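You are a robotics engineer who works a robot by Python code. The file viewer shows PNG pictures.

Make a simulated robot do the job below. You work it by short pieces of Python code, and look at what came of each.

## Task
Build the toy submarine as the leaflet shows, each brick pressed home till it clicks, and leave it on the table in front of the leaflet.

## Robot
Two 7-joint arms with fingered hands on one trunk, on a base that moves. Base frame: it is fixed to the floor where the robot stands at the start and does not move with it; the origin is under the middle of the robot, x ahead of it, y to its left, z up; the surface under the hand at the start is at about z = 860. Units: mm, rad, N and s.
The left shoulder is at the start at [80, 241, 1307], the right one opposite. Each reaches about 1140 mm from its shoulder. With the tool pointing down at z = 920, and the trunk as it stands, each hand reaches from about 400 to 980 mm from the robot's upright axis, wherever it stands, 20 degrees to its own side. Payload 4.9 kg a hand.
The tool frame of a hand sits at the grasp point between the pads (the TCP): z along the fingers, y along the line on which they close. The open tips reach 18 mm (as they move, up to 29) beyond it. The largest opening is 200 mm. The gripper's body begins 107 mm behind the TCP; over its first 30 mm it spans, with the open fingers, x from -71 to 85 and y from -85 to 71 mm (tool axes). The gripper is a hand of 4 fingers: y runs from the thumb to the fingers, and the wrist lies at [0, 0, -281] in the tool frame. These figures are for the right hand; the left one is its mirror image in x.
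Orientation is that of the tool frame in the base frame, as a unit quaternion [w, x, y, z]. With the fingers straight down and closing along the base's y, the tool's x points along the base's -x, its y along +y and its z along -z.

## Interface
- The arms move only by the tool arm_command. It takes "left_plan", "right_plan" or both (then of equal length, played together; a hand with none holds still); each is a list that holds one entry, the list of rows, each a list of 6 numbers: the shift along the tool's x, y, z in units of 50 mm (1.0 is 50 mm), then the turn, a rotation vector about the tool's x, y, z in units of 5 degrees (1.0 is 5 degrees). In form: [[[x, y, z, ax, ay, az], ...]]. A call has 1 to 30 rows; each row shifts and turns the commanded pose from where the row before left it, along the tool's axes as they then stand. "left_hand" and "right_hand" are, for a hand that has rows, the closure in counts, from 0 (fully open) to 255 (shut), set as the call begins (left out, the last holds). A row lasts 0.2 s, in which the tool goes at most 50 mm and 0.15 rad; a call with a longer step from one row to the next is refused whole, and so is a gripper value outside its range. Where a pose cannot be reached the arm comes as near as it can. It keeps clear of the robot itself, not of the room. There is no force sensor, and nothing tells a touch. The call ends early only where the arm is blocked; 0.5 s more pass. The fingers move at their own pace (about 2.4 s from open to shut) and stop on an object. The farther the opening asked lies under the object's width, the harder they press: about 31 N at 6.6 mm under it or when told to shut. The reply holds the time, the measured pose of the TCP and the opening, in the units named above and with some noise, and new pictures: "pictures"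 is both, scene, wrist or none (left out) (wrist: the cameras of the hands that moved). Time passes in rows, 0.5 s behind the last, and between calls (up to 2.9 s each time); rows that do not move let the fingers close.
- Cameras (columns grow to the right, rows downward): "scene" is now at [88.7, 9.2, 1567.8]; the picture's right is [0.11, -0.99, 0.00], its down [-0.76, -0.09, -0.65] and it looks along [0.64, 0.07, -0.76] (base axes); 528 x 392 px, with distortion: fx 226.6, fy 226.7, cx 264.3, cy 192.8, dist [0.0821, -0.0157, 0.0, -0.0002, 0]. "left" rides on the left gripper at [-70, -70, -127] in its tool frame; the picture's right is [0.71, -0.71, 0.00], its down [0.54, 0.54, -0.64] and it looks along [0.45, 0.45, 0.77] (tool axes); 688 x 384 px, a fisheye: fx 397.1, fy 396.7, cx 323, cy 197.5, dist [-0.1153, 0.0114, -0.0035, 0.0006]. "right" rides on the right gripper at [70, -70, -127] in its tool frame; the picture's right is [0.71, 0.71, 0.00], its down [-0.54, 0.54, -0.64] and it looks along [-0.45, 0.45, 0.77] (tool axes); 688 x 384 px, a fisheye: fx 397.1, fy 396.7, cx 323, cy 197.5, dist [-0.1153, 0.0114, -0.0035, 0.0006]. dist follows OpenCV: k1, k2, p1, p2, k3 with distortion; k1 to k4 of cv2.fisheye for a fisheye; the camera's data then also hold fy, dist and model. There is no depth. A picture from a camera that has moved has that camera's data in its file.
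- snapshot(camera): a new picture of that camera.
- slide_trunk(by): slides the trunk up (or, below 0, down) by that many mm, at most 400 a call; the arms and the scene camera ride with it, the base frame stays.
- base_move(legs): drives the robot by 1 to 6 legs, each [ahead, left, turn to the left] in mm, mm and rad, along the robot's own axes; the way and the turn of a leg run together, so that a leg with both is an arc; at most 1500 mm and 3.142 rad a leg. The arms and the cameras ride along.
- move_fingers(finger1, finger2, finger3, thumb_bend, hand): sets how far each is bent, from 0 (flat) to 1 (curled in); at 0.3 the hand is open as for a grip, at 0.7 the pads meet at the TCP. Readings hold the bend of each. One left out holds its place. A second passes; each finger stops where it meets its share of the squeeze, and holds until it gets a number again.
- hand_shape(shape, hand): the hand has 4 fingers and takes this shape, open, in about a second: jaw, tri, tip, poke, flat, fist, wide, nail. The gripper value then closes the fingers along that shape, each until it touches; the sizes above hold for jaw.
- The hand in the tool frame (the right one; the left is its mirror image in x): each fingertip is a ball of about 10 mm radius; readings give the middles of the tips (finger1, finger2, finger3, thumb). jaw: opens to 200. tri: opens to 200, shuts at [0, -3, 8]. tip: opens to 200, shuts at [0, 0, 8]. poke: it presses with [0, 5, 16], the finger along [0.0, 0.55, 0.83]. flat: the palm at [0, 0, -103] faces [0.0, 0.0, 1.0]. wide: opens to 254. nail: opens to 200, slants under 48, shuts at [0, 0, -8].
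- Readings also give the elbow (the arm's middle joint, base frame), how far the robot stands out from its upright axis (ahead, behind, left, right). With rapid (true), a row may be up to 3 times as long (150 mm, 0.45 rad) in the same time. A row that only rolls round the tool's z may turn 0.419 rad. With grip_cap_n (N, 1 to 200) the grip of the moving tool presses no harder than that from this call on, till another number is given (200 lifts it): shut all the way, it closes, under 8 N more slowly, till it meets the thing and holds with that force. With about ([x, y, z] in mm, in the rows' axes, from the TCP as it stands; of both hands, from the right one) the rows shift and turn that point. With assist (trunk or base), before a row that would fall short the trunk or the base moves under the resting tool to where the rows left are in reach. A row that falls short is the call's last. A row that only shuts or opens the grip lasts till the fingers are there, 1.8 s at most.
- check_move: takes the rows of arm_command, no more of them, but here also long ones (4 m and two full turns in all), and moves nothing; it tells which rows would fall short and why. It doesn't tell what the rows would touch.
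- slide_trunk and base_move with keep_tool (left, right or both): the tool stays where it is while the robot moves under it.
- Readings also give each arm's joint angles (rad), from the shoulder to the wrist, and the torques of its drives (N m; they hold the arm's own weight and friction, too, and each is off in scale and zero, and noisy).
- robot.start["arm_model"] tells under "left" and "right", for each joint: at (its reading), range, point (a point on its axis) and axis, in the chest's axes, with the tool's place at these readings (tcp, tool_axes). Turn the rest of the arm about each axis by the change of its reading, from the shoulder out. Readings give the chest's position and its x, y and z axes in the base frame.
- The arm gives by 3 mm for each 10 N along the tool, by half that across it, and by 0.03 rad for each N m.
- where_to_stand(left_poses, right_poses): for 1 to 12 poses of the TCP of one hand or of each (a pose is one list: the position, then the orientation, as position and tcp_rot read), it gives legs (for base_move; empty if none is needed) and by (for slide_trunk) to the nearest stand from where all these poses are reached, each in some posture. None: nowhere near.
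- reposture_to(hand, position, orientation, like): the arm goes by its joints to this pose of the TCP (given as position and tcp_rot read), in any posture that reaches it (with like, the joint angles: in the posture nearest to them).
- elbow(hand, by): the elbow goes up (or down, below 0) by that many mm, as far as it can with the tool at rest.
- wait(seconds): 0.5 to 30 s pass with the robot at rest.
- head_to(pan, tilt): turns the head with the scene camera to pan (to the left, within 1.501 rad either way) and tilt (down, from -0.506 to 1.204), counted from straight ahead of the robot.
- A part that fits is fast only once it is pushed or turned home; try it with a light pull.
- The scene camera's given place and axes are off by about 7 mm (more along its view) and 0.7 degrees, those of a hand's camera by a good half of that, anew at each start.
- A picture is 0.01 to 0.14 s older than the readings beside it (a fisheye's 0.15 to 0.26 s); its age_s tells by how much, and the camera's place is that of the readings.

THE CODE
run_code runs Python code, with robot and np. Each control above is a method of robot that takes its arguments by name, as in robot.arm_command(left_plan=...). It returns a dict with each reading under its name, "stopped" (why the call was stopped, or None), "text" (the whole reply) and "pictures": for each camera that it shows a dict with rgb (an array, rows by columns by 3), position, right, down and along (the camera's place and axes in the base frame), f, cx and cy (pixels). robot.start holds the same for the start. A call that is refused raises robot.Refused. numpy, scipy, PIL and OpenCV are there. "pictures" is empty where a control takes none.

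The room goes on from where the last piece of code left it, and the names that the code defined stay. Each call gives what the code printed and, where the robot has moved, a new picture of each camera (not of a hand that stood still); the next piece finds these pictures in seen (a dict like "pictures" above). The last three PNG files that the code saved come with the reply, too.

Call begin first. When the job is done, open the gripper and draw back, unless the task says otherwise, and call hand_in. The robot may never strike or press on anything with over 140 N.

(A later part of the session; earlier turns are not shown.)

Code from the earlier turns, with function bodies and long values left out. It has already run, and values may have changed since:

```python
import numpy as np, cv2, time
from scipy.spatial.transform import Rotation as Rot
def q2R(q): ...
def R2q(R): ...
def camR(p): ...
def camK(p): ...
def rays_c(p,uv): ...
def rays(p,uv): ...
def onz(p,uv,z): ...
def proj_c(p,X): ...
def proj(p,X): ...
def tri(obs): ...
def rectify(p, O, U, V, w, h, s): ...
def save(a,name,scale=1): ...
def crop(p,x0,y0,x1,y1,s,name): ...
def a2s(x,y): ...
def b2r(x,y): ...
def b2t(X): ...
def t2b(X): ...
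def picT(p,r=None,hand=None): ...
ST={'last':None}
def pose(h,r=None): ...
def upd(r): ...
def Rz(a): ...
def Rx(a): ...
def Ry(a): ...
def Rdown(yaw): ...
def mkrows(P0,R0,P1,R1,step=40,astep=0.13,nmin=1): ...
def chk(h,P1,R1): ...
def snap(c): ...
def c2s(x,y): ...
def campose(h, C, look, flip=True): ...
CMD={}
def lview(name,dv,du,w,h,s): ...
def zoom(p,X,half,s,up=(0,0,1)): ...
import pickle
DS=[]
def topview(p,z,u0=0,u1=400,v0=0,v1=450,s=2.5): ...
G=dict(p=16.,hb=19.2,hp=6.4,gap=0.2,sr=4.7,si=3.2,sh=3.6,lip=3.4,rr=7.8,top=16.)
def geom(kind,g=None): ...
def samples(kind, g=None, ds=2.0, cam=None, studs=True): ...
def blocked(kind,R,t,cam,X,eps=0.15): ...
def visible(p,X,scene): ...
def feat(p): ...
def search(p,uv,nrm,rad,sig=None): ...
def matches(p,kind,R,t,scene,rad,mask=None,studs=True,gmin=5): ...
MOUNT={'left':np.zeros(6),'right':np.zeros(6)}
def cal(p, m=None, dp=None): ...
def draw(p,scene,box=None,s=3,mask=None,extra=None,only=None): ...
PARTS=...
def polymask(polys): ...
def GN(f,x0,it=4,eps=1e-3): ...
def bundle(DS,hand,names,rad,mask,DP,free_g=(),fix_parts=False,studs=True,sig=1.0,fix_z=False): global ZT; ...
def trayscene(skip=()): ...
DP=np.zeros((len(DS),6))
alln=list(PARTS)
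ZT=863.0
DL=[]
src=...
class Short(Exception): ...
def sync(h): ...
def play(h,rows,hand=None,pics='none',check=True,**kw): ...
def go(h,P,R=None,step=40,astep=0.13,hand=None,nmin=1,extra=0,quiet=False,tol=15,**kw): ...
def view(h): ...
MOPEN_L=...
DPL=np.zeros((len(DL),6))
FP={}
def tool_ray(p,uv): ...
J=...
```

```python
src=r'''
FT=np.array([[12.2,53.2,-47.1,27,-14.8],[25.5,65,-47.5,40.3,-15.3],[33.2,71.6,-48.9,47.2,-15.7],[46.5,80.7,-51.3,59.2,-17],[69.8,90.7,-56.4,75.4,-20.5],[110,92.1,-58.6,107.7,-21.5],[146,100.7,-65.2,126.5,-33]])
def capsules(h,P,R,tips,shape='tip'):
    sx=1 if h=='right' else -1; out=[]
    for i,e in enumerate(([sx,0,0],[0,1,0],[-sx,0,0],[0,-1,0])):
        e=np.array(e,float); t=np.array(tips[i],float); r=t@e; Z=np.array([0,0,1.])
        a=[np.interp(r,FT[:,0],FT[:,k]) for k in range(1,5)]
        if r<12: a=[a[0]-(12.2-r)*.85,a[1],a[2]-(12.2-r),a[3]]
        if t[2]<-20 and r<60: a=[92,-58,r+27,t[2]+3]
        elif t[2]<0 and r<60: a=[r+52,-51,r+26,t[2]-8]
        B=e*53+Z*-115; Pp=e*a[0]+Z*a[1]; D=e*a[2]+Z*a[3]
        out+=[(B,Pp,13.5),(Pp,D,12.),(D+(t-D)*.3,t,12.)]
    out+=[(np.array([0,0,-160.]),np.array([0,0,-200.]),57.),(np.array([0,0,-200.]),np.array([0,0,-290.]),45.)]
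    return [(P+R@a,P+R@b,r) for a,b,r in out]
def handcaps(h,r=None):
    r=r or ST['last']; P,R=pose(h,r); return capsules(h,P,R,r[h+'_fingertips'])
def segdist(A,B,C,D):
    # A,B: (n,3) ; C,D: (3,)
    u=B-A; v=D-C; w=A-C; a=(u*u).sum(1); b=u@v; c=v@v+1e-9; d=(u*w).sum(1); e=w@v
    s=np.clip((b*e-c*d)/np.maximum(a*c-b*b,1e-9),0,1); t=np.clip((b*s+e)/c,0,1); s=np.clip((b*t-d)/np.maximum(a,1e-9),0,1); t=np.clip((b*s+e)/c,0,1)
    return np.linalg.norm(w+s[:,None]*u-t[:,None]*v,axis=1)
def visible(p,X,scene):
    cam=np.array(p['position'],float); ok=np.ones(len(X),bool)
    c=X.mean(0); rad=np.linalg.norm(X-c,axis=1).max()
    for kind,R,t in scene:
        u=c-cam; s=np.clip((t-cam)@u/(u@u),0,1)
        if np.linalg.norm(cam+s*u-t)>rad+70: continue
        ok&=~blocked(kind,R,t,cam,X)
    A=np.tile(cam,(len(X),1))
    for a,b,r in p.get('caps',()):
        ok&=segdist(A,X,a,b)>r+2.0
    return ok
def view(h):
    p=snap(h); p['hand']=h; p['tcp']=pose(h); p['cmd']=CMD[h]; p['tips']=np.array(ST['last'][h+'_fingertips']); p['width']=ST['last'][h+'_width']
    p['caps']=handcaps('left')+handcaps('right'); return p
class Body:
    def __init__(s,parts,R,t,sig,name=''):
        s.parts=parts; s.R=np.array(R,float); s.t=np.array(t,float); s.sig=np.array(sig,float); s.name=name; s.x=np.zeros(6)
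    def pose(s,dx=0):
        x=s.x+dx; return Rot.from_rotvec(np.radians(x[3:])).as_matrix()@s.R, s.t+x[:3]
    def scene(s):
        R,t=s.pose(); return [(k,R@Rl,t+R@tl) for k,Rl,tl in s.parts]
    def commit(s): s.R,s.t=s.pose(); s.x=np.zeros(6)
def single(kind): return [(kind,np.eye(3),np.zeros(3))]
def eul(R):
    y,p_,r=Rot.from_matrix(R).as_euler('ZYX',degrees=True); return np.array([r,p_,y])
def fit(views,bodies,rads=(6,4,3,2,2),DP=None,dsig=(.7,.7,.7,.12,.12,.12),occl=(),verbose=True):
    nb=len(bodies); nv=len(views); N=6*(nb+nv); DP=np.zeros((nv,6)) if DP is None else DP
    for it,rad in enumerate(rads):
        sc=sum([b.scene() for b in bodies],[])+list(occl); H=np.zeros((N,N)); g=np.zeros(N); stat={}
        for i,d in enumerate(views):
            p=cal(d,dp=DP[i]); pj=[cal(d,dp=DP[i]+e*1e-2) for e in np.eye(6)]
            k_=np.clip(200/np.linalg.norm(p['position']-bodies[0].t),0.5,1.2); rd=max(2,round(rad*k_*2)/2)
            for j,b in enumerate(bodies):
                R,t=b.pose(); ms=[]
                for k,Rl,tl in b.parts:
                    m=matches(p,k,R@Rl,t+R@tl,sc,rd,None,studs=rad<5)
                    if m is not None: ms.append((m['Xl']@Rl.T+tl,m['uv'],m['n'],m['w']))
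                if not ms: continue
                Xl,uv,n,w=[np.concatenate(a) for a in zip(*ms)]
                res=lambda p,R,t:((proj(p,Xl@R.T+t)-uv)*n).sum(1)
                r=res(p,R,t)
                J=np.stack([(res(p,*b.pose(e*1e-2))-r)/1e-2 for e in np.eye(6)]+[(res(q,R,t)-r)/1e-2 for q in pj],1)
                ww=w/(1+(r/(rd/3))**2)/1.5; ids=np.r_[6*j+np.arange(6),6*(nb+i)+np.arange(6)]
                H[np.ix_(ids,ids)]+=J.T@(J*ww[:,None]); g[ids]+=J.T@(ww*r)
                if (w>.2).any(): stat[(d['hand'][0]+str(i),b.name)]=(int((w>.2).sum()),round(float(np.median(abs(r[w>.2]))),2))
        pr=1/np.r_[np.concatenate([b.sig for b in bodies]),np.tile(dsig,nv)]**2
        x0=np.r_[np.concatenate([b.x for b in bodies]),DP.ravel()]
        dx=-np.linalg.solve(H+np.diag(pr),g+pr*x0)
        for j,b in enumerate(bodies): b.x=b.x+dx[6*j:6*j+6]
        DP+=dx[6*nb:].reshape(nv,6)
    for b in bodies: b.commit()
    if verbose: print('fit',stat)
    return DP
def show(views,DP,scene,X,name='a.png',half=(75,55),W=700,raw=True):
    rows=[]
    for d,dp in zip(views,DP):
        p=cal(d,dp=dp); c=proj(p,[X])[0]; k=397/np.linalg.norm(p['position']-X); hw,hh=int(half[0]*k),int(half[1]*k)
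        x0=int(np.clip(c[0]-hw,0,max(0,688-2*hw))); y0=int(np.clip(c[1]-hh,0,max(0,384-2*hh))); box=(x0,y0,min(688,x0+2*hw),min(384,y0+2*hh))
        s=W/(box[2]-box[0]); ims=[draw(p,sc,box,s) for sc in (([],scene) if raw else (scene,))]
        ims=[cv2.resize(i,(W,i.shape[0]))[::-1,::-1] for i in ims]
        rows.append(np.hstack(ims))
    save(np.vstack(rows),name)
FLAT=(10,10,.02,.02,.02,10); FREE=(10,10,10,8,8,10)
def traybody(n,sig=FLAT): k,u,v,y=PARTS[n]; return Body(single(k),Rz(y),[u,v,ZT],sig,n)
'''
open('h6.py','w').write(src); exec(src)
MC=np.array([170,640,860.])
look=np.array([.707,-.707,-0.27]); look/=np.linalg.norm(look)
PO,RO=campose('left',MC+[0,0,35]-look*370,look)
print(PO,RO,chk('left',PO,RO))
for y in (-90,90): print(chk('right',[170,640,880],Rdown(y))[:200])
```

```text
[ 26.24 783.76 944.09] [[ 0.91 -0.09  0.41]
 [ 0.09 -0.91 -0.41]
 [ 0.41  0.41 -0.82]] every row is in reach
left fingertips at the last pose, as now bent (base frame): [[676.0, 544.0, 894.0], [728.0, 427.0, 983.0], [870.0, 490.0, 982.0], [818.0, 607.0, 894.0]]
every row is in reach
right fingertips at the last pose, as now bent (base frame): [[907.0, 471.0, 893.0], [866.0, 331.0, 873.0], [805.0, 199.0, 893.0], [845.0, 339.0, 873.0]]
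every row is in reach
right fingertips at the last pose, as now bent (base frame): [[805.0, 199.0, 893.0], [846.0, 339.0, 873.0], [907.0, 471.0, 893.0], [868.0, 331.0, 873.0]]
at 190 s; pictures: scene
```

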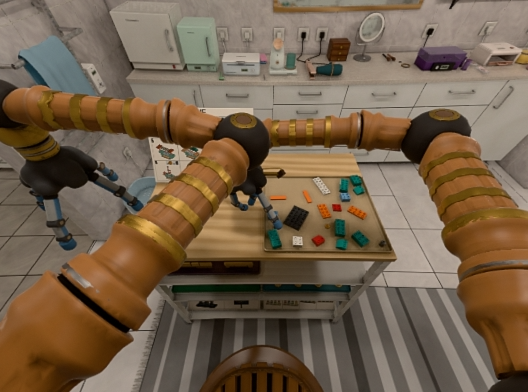

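```python
def tipsfor(w): return np.array([[146,0,-12.5],[0,w/2+10,8],[-146,0,-12.5],[0,-w/2-10,8]])
def capdist(A,B):
    return min(segdist(a[None],b[None],c,d)[0]-r1-r2 for a,b,r1 in A for c,d,r2 in B)
r=go('right',[150,330,980],Rdown(0),hand=150)
r=go('left',PO,RO)
LCAP=handcaps('left')
for y in (-90,90):
    for dv in (-80,0,60):
        for z in (880,950):
            print(y,dv,z,round(capdist(LCAP,capsules('right',np.array([170,640+dv,z]),Rdown(y),tipsfor(50)))),chk('right',[170,640+dv,z],Rdown(y))[:160].split('\n')[0])
print(r['left_elbow'],r['left_joint angles'])
```

```text
right at [150.97 331.94 977.  ] err [ 0.97  1.94 -3.  ] aerr [ 0.2   0.15 -0.18] w 83.1
left at [ 27.97 786.16 944.5 ] err [1.73 2.4  0.41] aerr [ 0.32 -0.06 -0.25] w 199.9
-90 -80 880 106 every row is in reach
-90 -80 950 72 every row is in reach
-90 0 880 48 every row is in reach
-90 0 950 18 every row is in reach
-90 60 880 17 every row is in reach
-90 60 950 23 every row is in reach
90 -80 880 106 every row is in reach
90 -80 950 72 every row is in reach
90 0 880 48 every row is in reach
90 0 950 18 every row is in reach
90 60 880 17 every row is in reach
90 60 950 23 every row is in reach
[727.2, 296.1, 1362.0] [-0.347, 1.749, 2.065, 2.388, -1.157, -1.679, 2.632]
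at 196 s; pictures: scene, right, left
```

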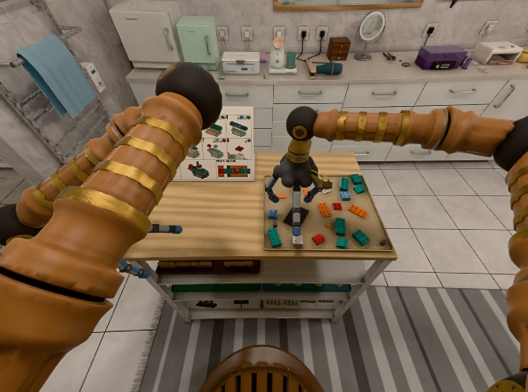

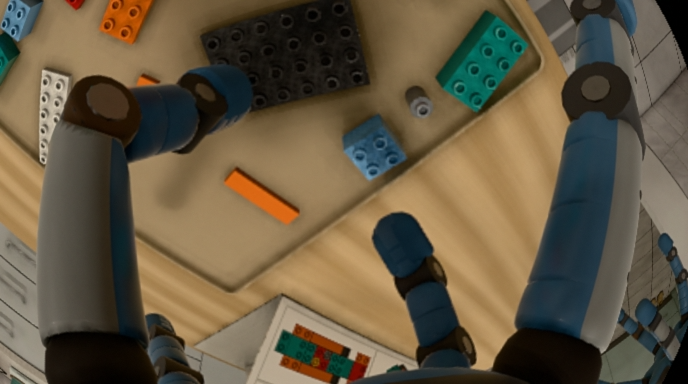

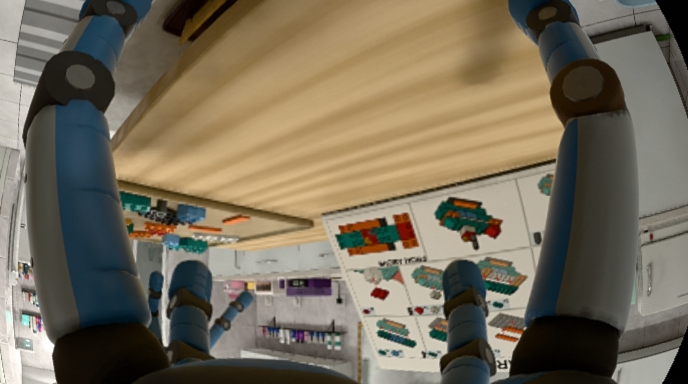

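```python
JT=np.array([[-110,0,8],[0,110,8],[110,0,8],[0,-110,8.]])
for az in (30,37,45):
    for D in (370,400):
        look=np.array([np.cos(np.radians(az)),-np.sin(np.radians(az)),-0.27]); look/=np.linalg.norm(look)
        P,R=campose('left',MC+[0,0,35]-look*D,look); C=capsules('left',P,R,JT)
        print(az,D,round(min(capdist(C,capsules('right',np.array([170,640+dv,z]),Rdown(90),tipsfor(50))) for dv in (-60,-30,0,30,60) for z in (880,910,940,970,1000,1030))),chk('left',P,R).split('\n')[0][:200])
```

```text
30 370 50 left hand would fall short: row 2 (row 2: joint 4 at its end (1 is at the shoulder); short by 21.0 mm and 0.105 rad; the last pose is in reach with the trunk moved by 100.0 mm; with assist the robot l
30 400 69 left hand would fall short: row 2 (row 2: joint 4 at its end (1 is at the shoulder); short by 31.0 mm and 0.122 rad; the last pose is in reach with the trunk moved by 100.0 mm; with assist the robot l
37 370 36 every row is in reach
37 400 59 every row is in reach
45 370 15 every row is in reach
45 400 37 every row is in reach
at 196 s; pictures: scene
```

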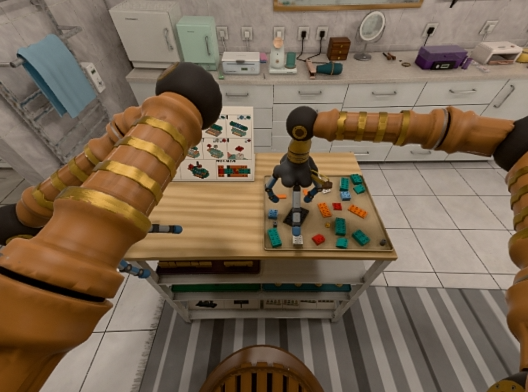

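```python
def obspose(c,az=37,D=370,el=0.27):
    look=np.array([np.cos(np.radians(az)),-np.sin(np.radians(az)),-el]); look/=np.linalg.norm(look)
    return campose('left',np.array(c)-look*D,look)
PO,RO=obspose(MC+[0,0,35]); r=go('left',PO,RO)
# strips across the left rim, seen from different sides
def strip(p,z,u,v0,v1): return rectify(p,[u+12,v1,z],[0,-1,0],[-1,0,0],v1-v0,24,12)
vs=[cal(DS[1],dp=DP[1]),cal(DS[14],dp=DP[14]),cal(DS[11],dp=DP[11]),cal(DL[0],dp=DPL[0]),cal(DL[5],dp=DPL[5])]
print([p['position'] for p in vs])
save(np.vstack([np.hstack([strip(p,z,205,400,445) for z in (863,868,873)]) for p in vs]),'a.png',0.9)
```

```text
left at [  9.75 764.58 944.9 ] err [2.11 2.23 0.82] aerr [ 0.41 -0.14 -0.19] w 199.9
[array([  48.18,  402.61, 1062.6 ]), array([ 153.11,  232.51, 1065.94]), array([  82.47,  229.85, 1074.28]), array([ 217.71,  523.87, 1085.08]), array([ 235.85,  340.14, 1062.16])]
at 196 s; pictures: scene, left, a.png
```

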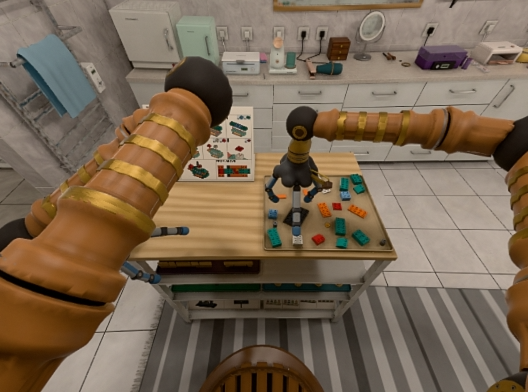

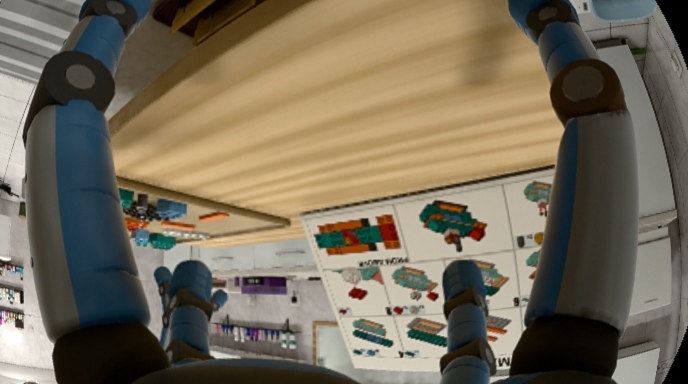

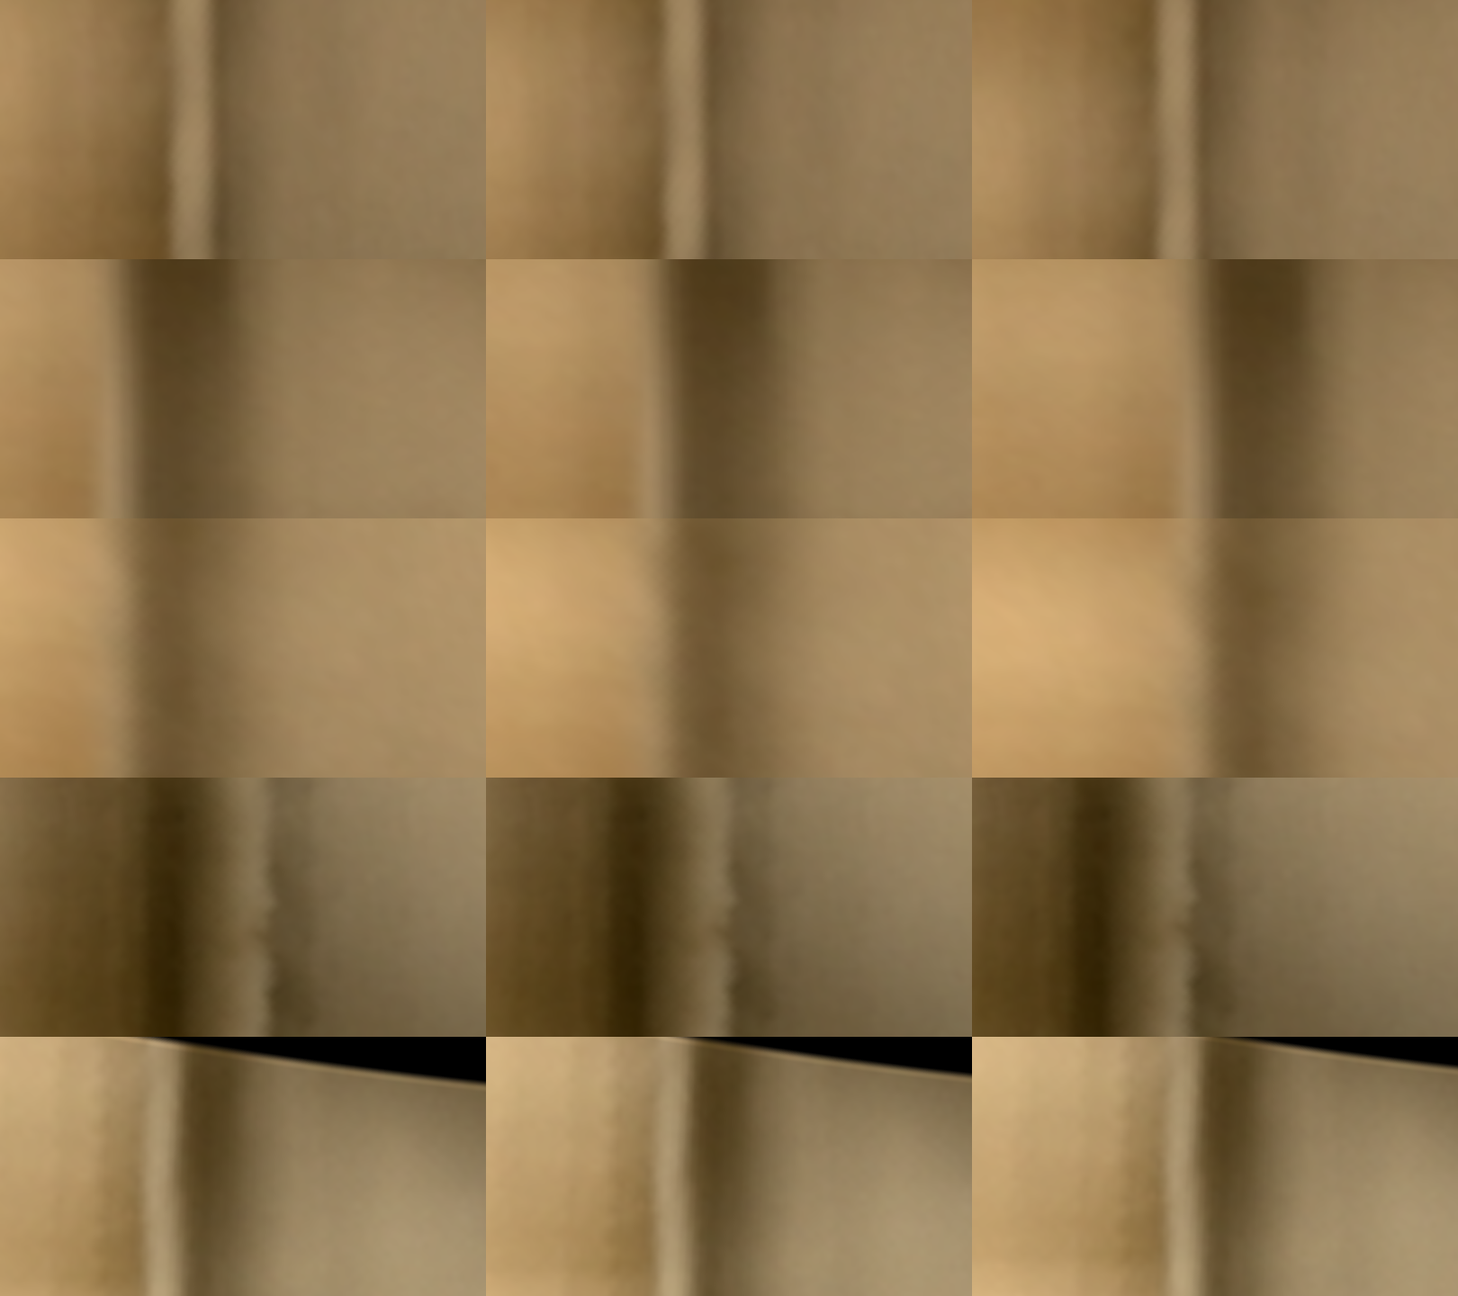

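```python
def tv(p,z,u0,u1,v0,v1,s): 
    im=rectify(p,[u1,v1,z],[0,-1,0],[-1,0,0],v1-v0,u1-u0,s).copy()
    for u in range(int(np.ceil(u0/20))*20,u1,20): cv2.line(im,(0,int((u1-u)*s)),(12,int((u1-u)*s)),(255,0,0),1); cv2.putText(im,str(u),(14,int((u1-u)*s)+4),0,.4,(255,0,0))
    for v in range(int(np.ceil(v0/20))*20,v1,20): cv2.line(im,(int((v1-v)*s),0),(int((v1-v)*s),12),(255,0,0),1); cv2.putText(im,str(v),(int((v1-v)*s)-10,24),0,.4,(255,0,0))
    return im
a=tv(cal(DS[3],dp=DP[3]),872,250,400,-20,130,4); b=tv(cal(DS[2],dp=DP[2]),872,0,150,-20,130,4)
c=tv(cal(DS[8],dp=DP[8]),872,250,400,300,450,4); d=tv(cal(DS[14],dp=DP[14]),872,0,150,300,450,4)
save(np.vstack([np.hstack([c,a]),np.hstack([d,b])]),'a.png')
```

```text
at 196 s; pictures: a.png
```

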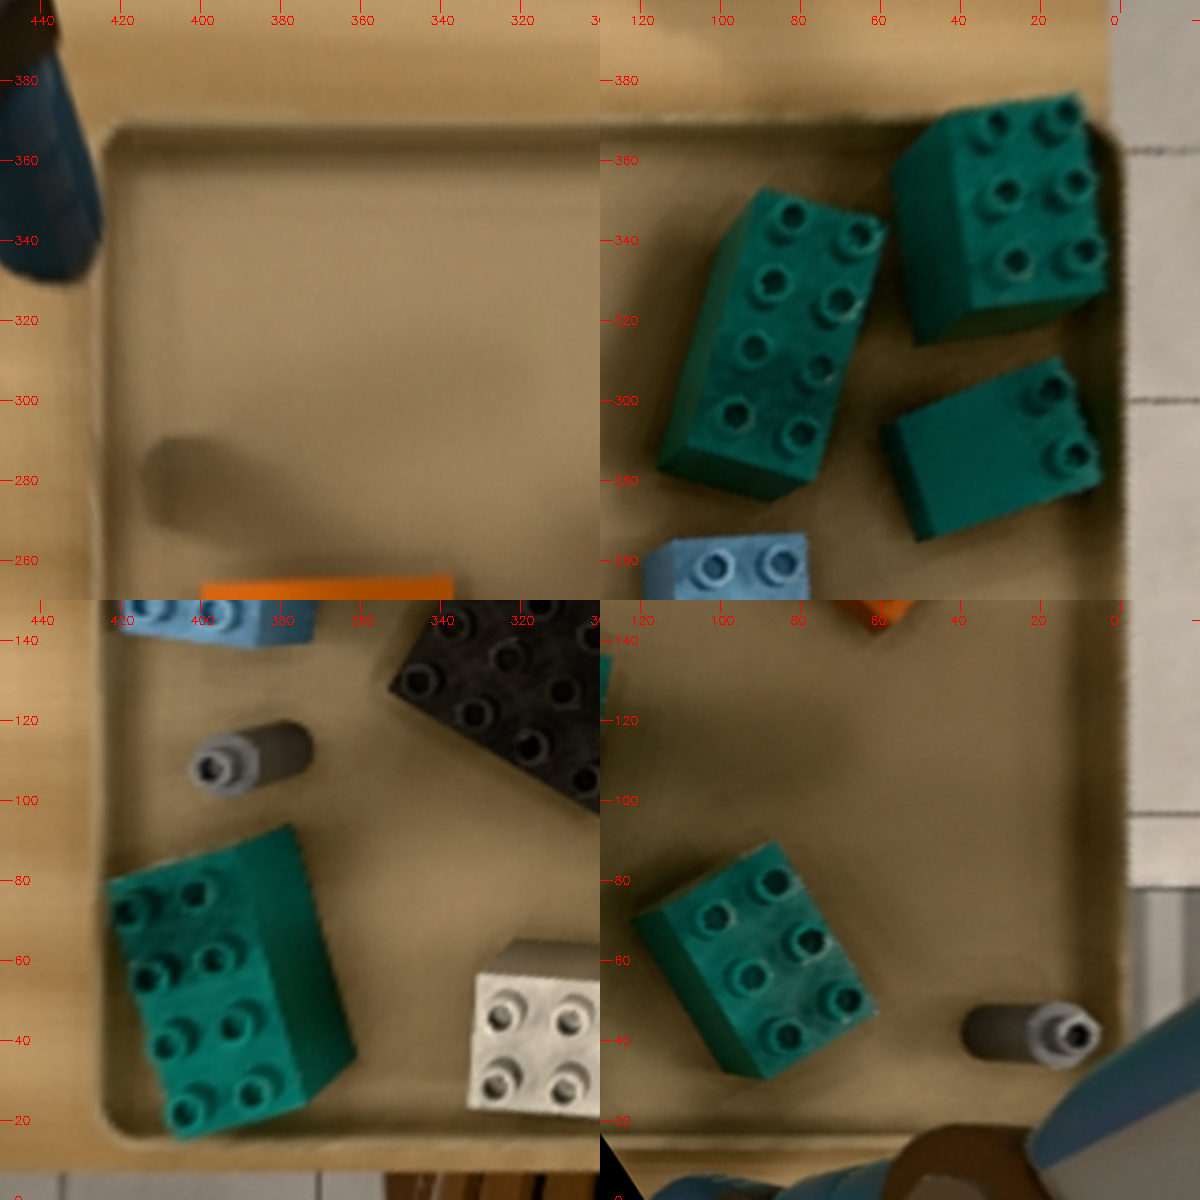

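```python
src=r'''
def partbox(kind,R,t):
    m=geom(kind); h=m['h']+(G['sh'] if m['studs'] else 0)
    return (R,t+R@[0,0,h/2],np.array([m['a'],m['b'],h/2]))
RIMS={'rimL':(np.eye(3),np.array([192,426,866.]),np.array([180,2,6.])),'rimR':(np.eye(3),np.array([192,0,866.]),np.array([180,2,6.])),
      'rimN':(np.eye(3),np.array([14,213,866.]),np.array([2,215,6.])),'rimF':(np.eye(3),np.array([371,213,866.]),np.array([2,215,6.])),
      'leaflet':(Ry(30),np.array([419,686,990.]),np.array([3,215,152.]))}
def obstacles(skip=()):
    B=dict(RIMS)
    for n,(k,u,v,y) in PARTS.items():
        if n not in skip: B[n]=partbox(k,Rz(y),np.array([u,v,ZT]))
    return B
def clearance(caps,B,n=3):
    X=[];Rr=[];I=[]
    for i,(a,b,r) in enumerate(caps):
        s=np.linspace(0,1,12)[:,None]; X.append(a+s*(b-a)); Rr+=[r if i%3!=2 or i>11 else 10.5]*12; I+=[i//3]*12
    X=np.vstack(X); Rr=np.array(Rr); out=[]
    for nm,(R,c,hs) in B.items():
        q=np.abs((X-c)@R)-hs; d=np.linalg.norm(np.maximum(q,0),axis=1)+np.minimum(q.max(1),0)-Rr
        j=d.argmin(); out.append((round(float(d[j]),1),nm,['f1','f2','f3','th','palm'][I[j]]))
    return sorted(out)[:n]
def tipsfor(w): return np.array([[146,0,-12.5],[0,w/2+10,8],[-146,0,-12.5],[0,-w/2-10,8]])
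def capdist(A,B): return min(segdist(a[None],b[None],c,d)[0]-r1-r2 for a,b,r1 in A for c,d,r2 in B)
def cnt(w): return int(round(255-np.clip(w+0.5,0,200)/200*255))
'''
open('h7.py','w').write(src); exec(src)
ORDER=['black','tileA','tileB','t24B','t24C','t23A','blueA','blueB','t23B','wplate','orA','orB','tslA','t24A','tslB','white','rslope','rplate','yellow','greyA','greyB']
done=[]
for n in ORDER:
    k,u,v,y=PARTS[n]; m=geom(k); hz=10 if m['h']<10 else 14
    for dy in ((0,90) if m['t']!='round' else (0,45,90,135)):
        w=2*(m['b'] if dy==0 else m['a'])
        C=capsules('right',np.array([u,v,ZT+hz+8]),Rdown(y+dy),tipsfor(w+10))
        print(n,dy,clearance(C,obstacles(done+[n])))
    done.append(n)
```

```text
black 0 [(-3.6, 't24A', 'f1'), (13.3, 'rimN', 'f1'), (13.7, 'blueA', 'f2')]
black 90 [(-2.5, 't24B', 'f1'), (11.0, 'rimL', 'f3'), (11.5, 'tslA', 'f1')]
tileA 0 [(19.4, 'tileB', 'f1'), (27.7, 'blueA', 'f2'), (37.4, 'orA', 'f1')]
tileA 90 [(-2.2, 'rimL', 'th'), (5.0, 'greyA', 'f3'), (13.7, 't24A', 'f3')]
tileB 0 [(13.0, 'yellow', 'f1'), (22.9, 'rimF', 'f3'), (26.5, 'wplate', 'th')]
tileB 90 [(-3.7, 't24C', 'f1'), (12.6, 'orA', 'f2'), (17.8, 'blueB', 'f1')]
t24B 0 [(-5.5, 'yellow', 'f2'), (3.5, 'blueB', 'f3'), (7.7, 't23A', 'th')]
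t24B 90 [(-12.1, 'tslA', 'f2'), (16.0, 'rimR', 'f1'), (17.8, 'orA', 'th')]
t24C 0 [(-6.3, 'tslB', 'th'), (7.9, 't23B', 'th'), (16.2, 'rplate', 'f1')]
t24C 90 [(-11.4, 'blueB', 'f2'), (3.2, 'rimF', 'th'), (12.5, 't23B', 'th')]
t23A 0 [(5.7, 'tslA', 'f2'), (14.2, 'orA', 'f3'), (15.8, 'rplate', 'f3')]
t23A 90 [(0.8, 'rimN', 'f2'), (28.3, 'rimR', 'f1'), (28.9, 'greyB', 'f2')]
blueA 0 [(-5.3, 'rimL', 'f2'), (10.0, 't24A', 'f1'), (15.0, 'rimN', 'f1')]
blueA 90 [(-6.6, 'greyA', 'f2'), (15.0, 't24A', 'f2'), (18.1, 'rimL', 'f2')]
blueB 0 [(11.6, 'tslB', 'th'), (20.4, 'rplate', 'f2'), (22.2, 'rimF', 'f3')]
blueB 90 [(5.0, 'orB', 'f2'), (15.9, 'rplate', 'f2'), (37.3, 'orA', 'f3')]
t23B 0 [(-5.5, 'rimR', 'th'), (11.9, 'rimF', 'th'), (32.7, 'tslB', 'f2')]
t23B 90 [(-14.0, 'tslB', 'f2'), (-0.7, 'rimF', 'th'), (13.2, 'wplate', 'f3')]
wplate 0 [(9.3, 'rplate', 'f1'), (23.0, 'orB', 'f1'), (29.6, 'rimF', 'th')]
wplate 90 [(-7.1, 'rimF', 'th'), (29.7, 'rplate', 'f2'), (36.0, 'orA', 'f2')]
orA 0 [(-6.5, 'rplate', 'th'), (-3.7, 'tslA', 'f1'), (22.4, 'rimN', 'f1')]
orA 90 [(4.6, 'yellow', 'f2'), (21.0, 'orB', 'f1'), (38.1, 'rplate', 'th')]
orB 0 [(33.7, 'rimR', 'th'), (36.9, 'rplate', 'f2'), (40.8, 'tslB', 'th')]
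orB 90 [(1.2, 'tslA', 'f3'), (7.1, 'rplate', 'th'), (19.2, 'rimR', 'f2')]
tslA 0 [(-4.7, 'rimN', 'f2'), (26.1, 'white', 'f3'), (33.8, 'rslope', 'f3')]
tslA 90 [(0.2, 'rimN', 'f2'), (8.9, 'rslope', 'th'), (23.6, 'rplate', 'f1')]
t24A 0 [(-3.9, 'rimL', 'f2'), (14.3, 'white', 'th'), (22.4, 'rimN', 'f2')]
t24A 90 [(-5.5, 'rimN', 'f2'), (-0.7, 'greyA', 'th'), (11.4, 'rimL', 'th')]
tslB 0 [(12.8, 'rimR', 'f2'), (25.9, 'rplate', 'f3'), (37.3, 'rimF', 'th')]
tslB 90 [(-4.3, 'rimR', 'f2'), (44.5, 'rimF', 'f1'), (64.7, 'rplate', 'th')]
white 0 [(7.6, 'rslope', 'th'), (16.7, 'rimN', 'th'), (48.8, 'greyA', 'f2')]
white 90 [(-5.5, 'rimN', 'f2'), (27.7, 'rimL', 'f3'), (34.4, 'rslope', 'f1')]
rslope 0 [(11.9, 'rimN', 'f2'), (26.2, 'yellow', 'th'), (79.7, 'greyA', 'f3')]
rslope 90 [(1.2, 'rimN', 'f2'), (47.3, 'yellow', 'th'), (52.8, 'rplate', 'f1')]
rplate 0 [(21.2, 'rimF', 'f3'), (33.5, 'rimN', 'f1'), (51.1, 'yellow', 'f1')]
rplate 90 [(11.2, 'rimR', 'f1'), (46.7, 'yellow', 'f2'), (101.4, 'rimF', 'th')]
yellow 0 [(36.5, 'rimN', 'f1'), (101.0, 'rimF', 'f3'), (111.8, 'greyB', 'th')]
yellow 45 [(11.0, 'rimN', 'f1'), (52.1, 'greyB', 'f1'), (80.8, 'rimR', 'f1')]
yellow 90 [(27.0, 'greyA', 'f3'), (40.7, 'rimR', 'f1'), (50.2, 'rimN', 'f2')]
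yellow 135 [(11.1, 'rimN', 'f3'), (81.8, 'rimR', 'f1'), (112.4, 'greyB', 'f2')]
greyA 0 [(5.7, 'rimL', 'f2'), (41.2, 'rimN', 'f1'), (104.4, 'rimF', 'f3')]
greyA 45 [(12.3, 'rimL', 'f2'), (15.3, 'rimN', 'f1'), (121.4, 'leaflet', 'f3')]
greyA 90 [(28.6, 'rimL', 'th'), (50.6, 'rimN', 'f2'), (187.7, 'leaflet', 'th')]
greyA 135 [(12.2, 'rimL', 'th'), (53.6, 'rimN', 'f3'), (146.3, 'rimF', 'f1')]
greyB 0 [(-5.5, 'rimR', 'th'), (15.7, 'rimN', 'th'), (172.6, 'rimF', 'f3')]
greyB 45 [(-2.0, 'rimR', 'th'), (0.3, 'rimN', 'f2'), (215.0, 'rimF', 'f3')]
greyB 90 [(-4.7, 'rimN', 'f2'), (13.1, 'rimR', 'th'), (243.7, 'rimL', 'f3')]
greyB 135 [(-2.0, 'rimR', 'f2'), (0.3, 'rimN', 'f2'), (227.6, 'rimF', 'f1')]
at 196 s; pictures: none, as the robot has not moved
```

```python
src=r'''
FIX=(.02,)*6
def traybodyall(skip):
    return Body([(v[0],Rz(v[3]),np.array([v[1]-190,v[2]-210,0])) for n,v in PARTS.items() if n not in skip],np.eye(3),[190,210,ZT],FIX,'tray')
def truepose(d,dp): return d['tcp'][0]+dp[:3], Rot.from_rotvec(np.radians(dp[3:])).as_matrix()@d['tcp'][1]
def locate(n,h='right',name=None,sig=FLAT,rads=(6,4,3,2,2),update=True):
    d=view(h); b=traybody(n,sig); bs=[b]+([traybodyall([n])] if len(PARTS)>1 else [])
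    DPv=fit([d],bs,rads); P,R=truepose(d,DPv[0]); old=np.array(PARTS[n][1:]); e=eul(b.R)
    if update: PARTS[n][1:]=[b.t[0],b.t[1],e[2]]
    print(n,'at',b.t,e,'moved',np.r_[b.t[:2],e[2]]-old,'| hand true',P,'-cmd',P-CMD[h][0],'dp',DPv[0])
    if name: show([d],DPv,sum([x.scene() for x in bs],[]),b.t,name)
    ST['loc']=(d,DPv,b)
    return P,R,b
def graspose(n,dy=0,hz=10,off=(0,0),tilt=0):
    # ball middles hz over the floor; off in the part's axes; tilt>0 lifts finger1
    k,u,v,y=PARTS[n]; R=Rdown(y+dy)@Ry(tilt); c=np.array([u,v,ZT+hz])+Rz(y)@[off[0],off[1],0]
    return c-R@[0,0,8],R
'''
open('h8.py','w').write(src); exec(src)
P,R=graspose('black',0,10,tilt=3)
print(clearance(capsules('right',P,R,tipsfor(74)),obstacles(['black'])))
r=go('right',P+[0,0,25],R,hand=cnt(74),extra=2)
Pt,Rt,b=locate('black',name='a.png')
```

```text
[(4.0, 't24A', 'f1'), (13.3, 'tileB', 'f3'), (14.7, 'blueA', 'f2')]
right at [153.7 304.2 904.3] err [ 1.33  0.97 -1.69] aerr [-0.15  0.06 -0.06] w 75.1
fit {('r0', 'black'): (266, 0.28), ('r0', 'tray'): (987, 0.18)}
black at [152.07 303.36 863.  ] [ -0.    0.  -30.6] moved [ 0.06 -0.08 -0.02] | hand true [153.4  302.75 904.13] -cmd [ 1.03 -0.48 -1.86] dp [-0.3  -1.45 -0.17 -0.14  0.02 -0.07]
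at 198 s; pictures: scene, right, a.png
```

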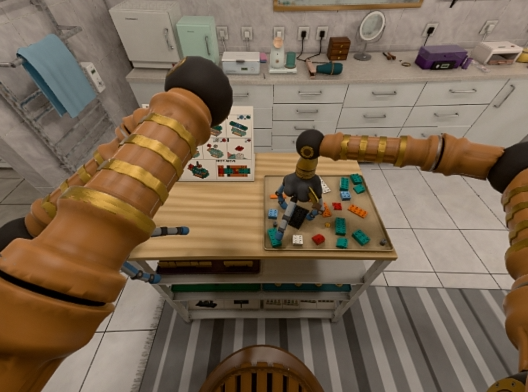

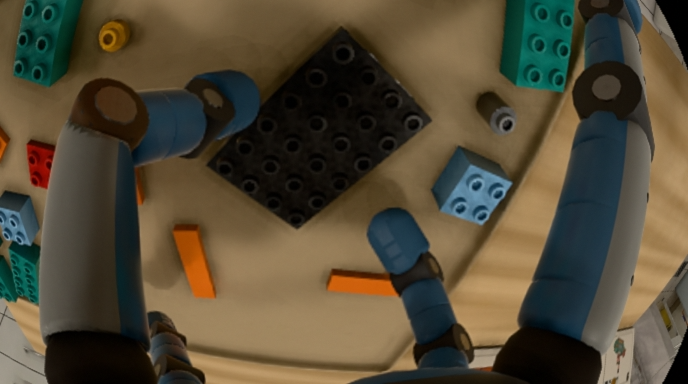

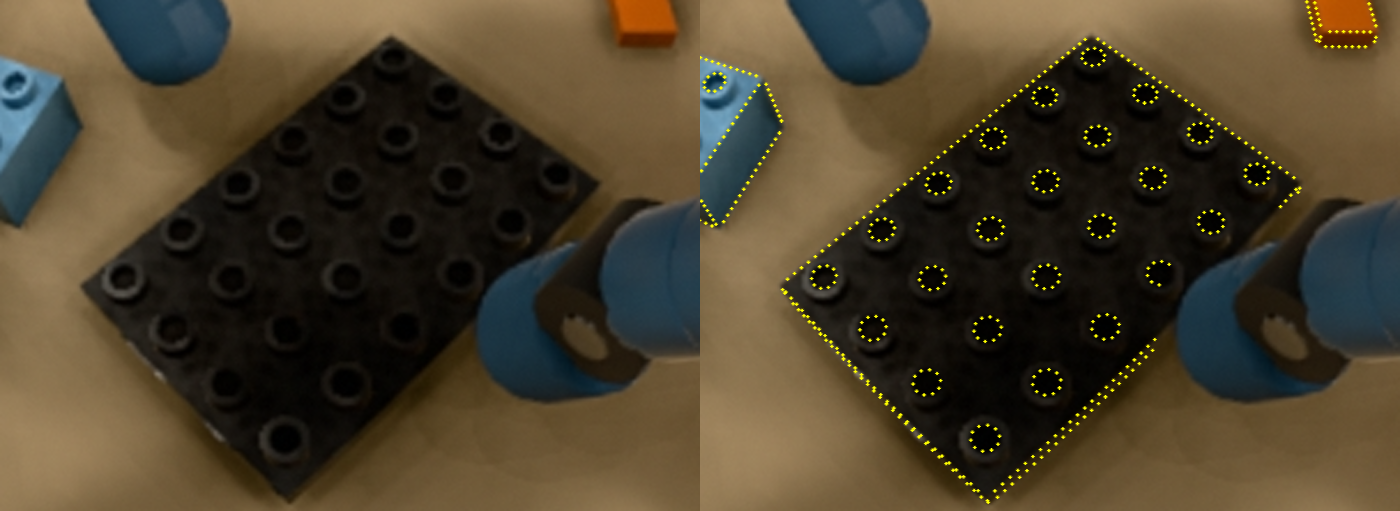

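```python
err=Pt-CMD['right'][0]
for dz in (5,3,2,1,0,-1):
    r=go('right',P-err+[0,0,dz],R,step=8,extra=1,quiet=True)
    d=view('right'); DPv=fit([d],[traybodyall([])],(4,3,2,2),verbose=False); Pt,Rt=truepose(d,DPv[0])
    print(dz,'true-P',Pt-P,'true-cmd',Pt-CMD['right'][0],r['right_joint torques'],r['right_fingertips'][1],r['right_fingertips'][3],r['trunk travel left (down, up)'])
```

```text
5 true-P [-0.2   1.87  4.55] true-cmd [ 0.84  1.39 -2.32] [1.59, 20.75, 17.08, 0.03, 0.41, 0.11, -0.09] [0.4, 47.4, 7.9] [0.0, -47.0, 7.9] [-325.0, 515.0]
3 true-P [0.16 1.13 2.44] true-cmd [ 1.2   0.65 -2.42] [1.8, 19.0, 14.46, -0.54, 0.31, -0.06, -0.15] [0.6, 48.0, 8.2] [0.0, -47.0, 7.9] [-321.0, 519.0]
2 true-P [1.2  0.44 1.07] true-cmd [ 2.23 -0.04 -2.79] [0.63, 19.42, 14.52, -0.18, 0.26, 0.5, -0.19] [0.5, 34.9, 4.2] [-0.5, -37.5, 5.7] [-321.0, 519.0]
1 true-P [2.63 1.46 2.85] true-cmd [ 3.67  0.98 -0.01] [2.04, 17.98, 12.05, -0.92, 0.16, -0.25, -0.16] [0.1, 48.1, 7.3] [-0.2, -47.3, 8.4] [-321.0, 519.0]
0 true-P [2.69 0.98 2.53] true-cmd [3.72 0.5  0.66] [1.36, 17.95, 11.49, -0.77, 0.27, -0.04, -0.15] [0.1, 48.1, 7.3] [-0.2, -47.3, 8.4] [-321.0, 519.0]
-1 true-P [1.61 0.74 2.95] true-cmd [2.65 0.26 2.08] [1.31, 17.18, 10.42, -0.99, 0.23, -0.04, -0.14] [0.1, 48.1, 7.3] [-0.2, -47.3, 8.4] [-321.0, 519.0]
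at 202 s; pictures: scene, right
```

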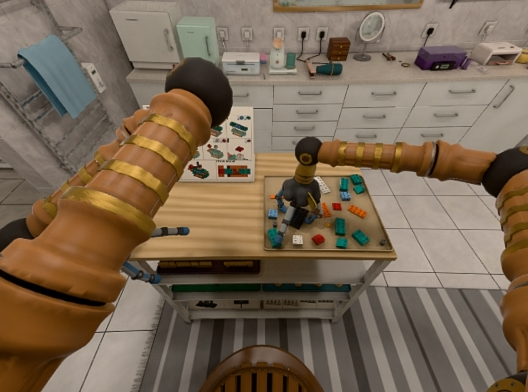

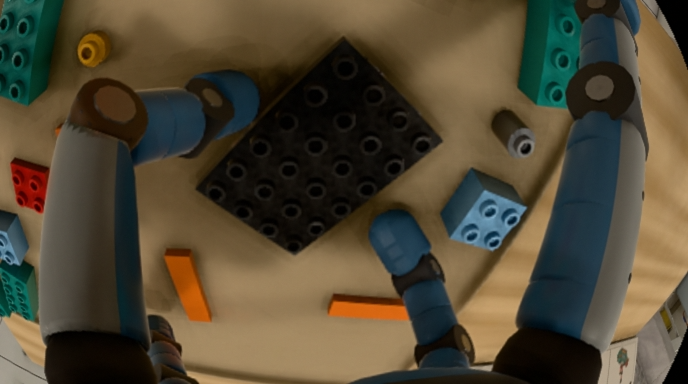

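```python
dl=view('left'); d0=view('right'); print(ST['last']['text'])
r=go('right',P-err+[0,0,6],R,step=8,extra=1)
for n in ('black','t24A','greyA','blueA'): locate(n,update=False)
save(np.vstack([zoom(cal(dl),[120,330,885],(150,50),5),cv2.resize(d0['rgb'][0:280,180:680],(1500,840),interpolation=cv2.INTER_CUBIC)]),'a.png')
```

```text
time_s: 202.1
left_position: [749.8, 510.3, 943.6]
left_tcp_rot: [0.232, 0.948, -0.111, 0.187]
left_width: 199.9
left_shape: jaw
left_bend: [0.3, 0.3, 0.3, 0.3]
left_fingertips: [[-110.5, -0.2, 8.1], [0.8, 109.6, 7.9], [110.2, 0.6, 8.6], [0.2, -110.3, 8.6]]
left_joint angles: [-0.393, 1.775, 2.124, 2.501, -1.037, -1.642, 2.677]
left_joint torques: [-4.57, 24.99, 0.18, -2.76, 0.65, -0.98, -0.28]
left_elbow: [709.4, 280.8, 1371.1]
right_position: [722.0, 29.9, 884.3]
right_tcp_rot: [-0.023, 0.434, 0.9, 0.011]
right_width: 77.5
right_shape: tip
right_bend: [0.0, 0.55, 0.0, 0.55]
right_fingertips: [[145.8, -0.1, -12.8], [0.1, 48.1, 7.3], [-145.8, 0.5, -13.2], [-0.2, -47.3, 8.4]]
right_joint angles: [0.693, 1.45, -1.813, 1.857, 1.449, -1.375, 0.141]
right_joint torques: [1.31, 17.18, 10.42, -0.99, 0.23, -0.04, -0.14]
right_elbow: [447.4, -257.3, 1241.6]
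right joints allow a turn about the tool's z of: [2.967, -3.142]
trunk travel left (down, up): [-321.0, 519.0]
robot x, y, heading: [204.3, 363.0, -0.369]
stands out: [744.0, 304.0, 492.0, 571.0]
chest position: [187.8, 372.0, 1306.0]
chest axes: [[0.9321, -0.3619, 0.0159], [0.362, 0.9322, 0.0003], [-0.0149, 0.0055, 0.9999]]
head pan, tilt: [0.002, 0.852]
right at [152.83 304.51 885.7 ] err [ 1.5   0.81 -3.15] aerr [-0.14  0.18 -0.1 ] w 75.3
fit {('r0', 'black'): (258, 0.3), ('r0', 'tray'): (883, 0.17)}
black at [151.7  302.62 863.  ] [ -0.     0.   -30.58] moved [-0.36 -0.74  0.02] | hand true [153.82 304.3  884.67] -cmd [ 2.49  0.59 -4.18] dp [ 0.99 -0.21 -1.03  0.07  0.11 -0.06]
fit {('r0', 't24A'): (92, 0.14), ('r0', 'tray'): (1054, 0.25)}
t24A at [ 56.55 390.28 863.  ] [-0.    0.   15.43] moved [-0.25  0.29 -0.24] | hand true [153.82 304.51 884.74] -cmd [ 2.49  0.8  -4.11] dp [ 0.99 -0.   -0.96  0.01  0.14 -0.1 ]
fit {('r0', 'greyA'): (64, 0.31), ('r0', 'tray'): (1119, 0.28)}
greyA at [111.05 385.37 863.  ] [ 0.   -0.    0.11] moved [0.13 0.21 0.02] | hand true [153.91 304.51 884.64] -cmd [ 2.57  0.8  -4.21] dp [ 1.07 -0.   -1.06 -0.    0.12 -0.11]
fit {('r0', 'blueA'): (147, 0.16), ('r0', 'tray'): (1046, 0.31)}
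blueA at [156.48 392.11 863.  ] [ 0.   -0.   -7.52] moved [ 0.1   0.23 -0.17] | hand true [153.89 304.52 884.7 ] -cmd [ 2.55  0.81 -4.16] dp [ 1.05  0.   -1.    0.01  0.11 -0.1 ]
at 203 s; pictures: scene, a.png
```

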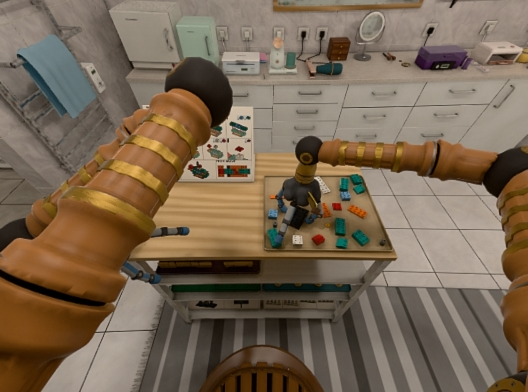

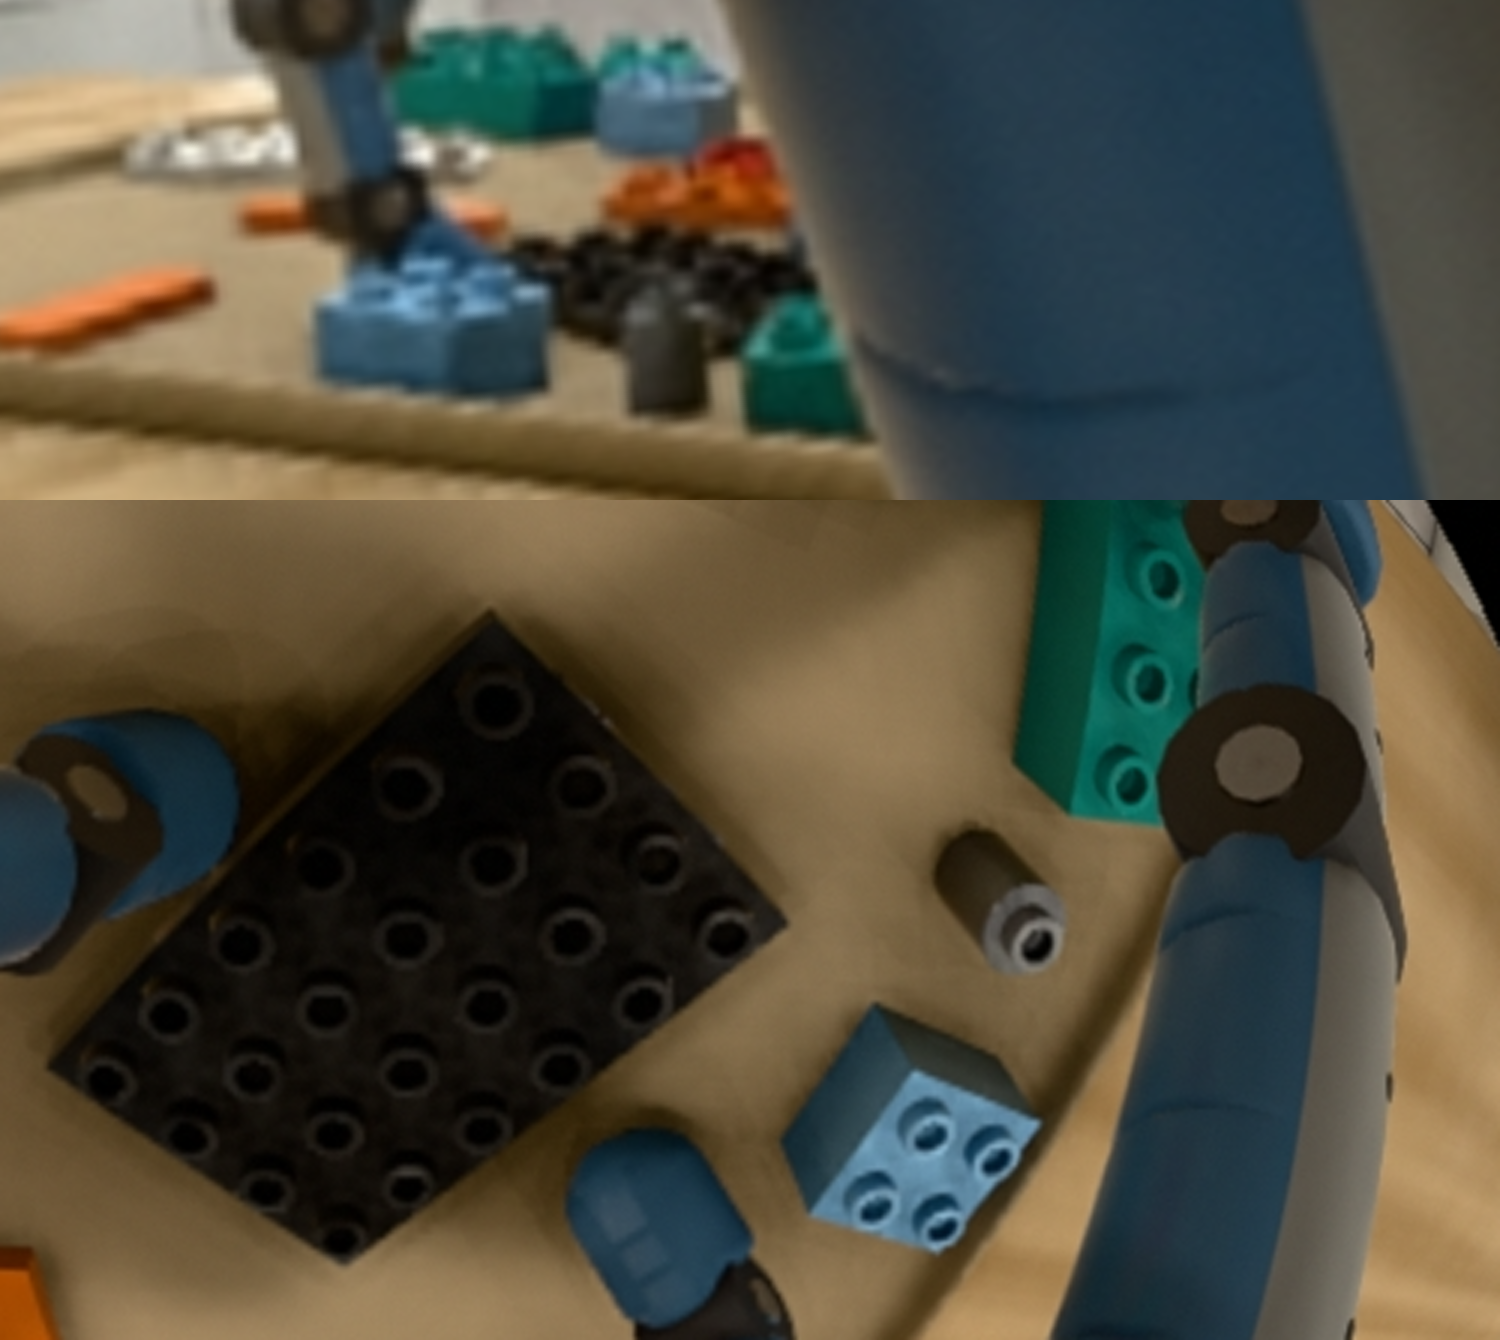

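```python
def tipstr(r,h='right'): return '%s w %.1f f2 %s th %s'%(r[h+'_bend'],r[h+'_width'],r[h+'_fingertips'][1],r[h+'_fingertips'][3])
Pt,Rt,b=locate('black')
P,R=graspose('black',0,12.8,tilt=3)
r=go('right',CMD['right'][0]+(P-Pt),R,extra=1); print(tipstr(r),r['right_joint torques'])
Pt,Rt,b=locate('black'); print(Pt-P)
r=go('right',CMD['right'][0],hand=cnt(54),extra=8,grip_cap_n=8); print(tipstr(r),r['right_joint torques'])
Pt,Rt,b=locate('black',sig=FREE,update=False,name='a.png'); print(Pt-P)
```

```text
fit {('r0', 'black'): (258, 0.27), ('r0', 'tray'): (879, 0.17)}
black at [151.71 302.63 863.  ] [ -0.     0.   -30.59] moved [-0.36 -0.73  0.01] | hand true [153.83 304.31 884.66] -cmd [ 2.49  0.6  -4.19] dp [ 1.   -0.2  -1.04  0.06  0.11 -0.06]
right at [150.31 302.7  884.  ] err [ 0.74  0.88 -3.98] aerr [-0.03  0.05  0.05] w 75.3
[0.0, 0.55, 0.0, 0.55] w 75.3 f2 [0.5, 46.9, 7.5] th [-0.2, -47.3, 8.4] [1.22, 19.73, 17.02, 0.16, 0.46, 0.18, -0.18]
fit {('r0', 'black'): (281, 0.27), ('r0', 'tray'): (864, 0.17)}
black at [151.74 302.6  863.  ] [ -0.     0.   -30.57] moved [ 0.03 -0.03  0.02] | hand true [150.65 302.52 883.52] -cmd [ 1.07  0.7  -4.46] dp [ 0.33 -0.18 -0.48 -0.07 -0.01 -0.03]
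[-1.42  0.1  -0.27]
right at [151.64 303.42 885.5 ] err [ 2.07  1.6  -2.48] aerr [-0.26  0.18 -0.05] w 54.2
[0.14, 0.61, 0.14, 0.59] w 54.2 f2 [0.1, 32.6, 6.7] th [0.4, -34.9, 6.5] [0.45, 18.81, 14.93, 0.54, 0.78, 0.49, -0.09]
fit {('r0', 'black'): (201, 0.39), ('r0', 'tray'): (979, 0.16)}
black at [150.65 300.1  862.47] [ -0.24  -0.31 -31.41] moved [-1.09 -2.51 -0.84] | hand true [151.75 303.11 886.19] -cmd [ 2.18  1.29 -1.79] dp [ 0.11 -0.31  0.69 -0.08  0.07 -0.03]
[-0.32  0.69  2.4 ]
at 207 s; pictures: scene, right, a.png
```

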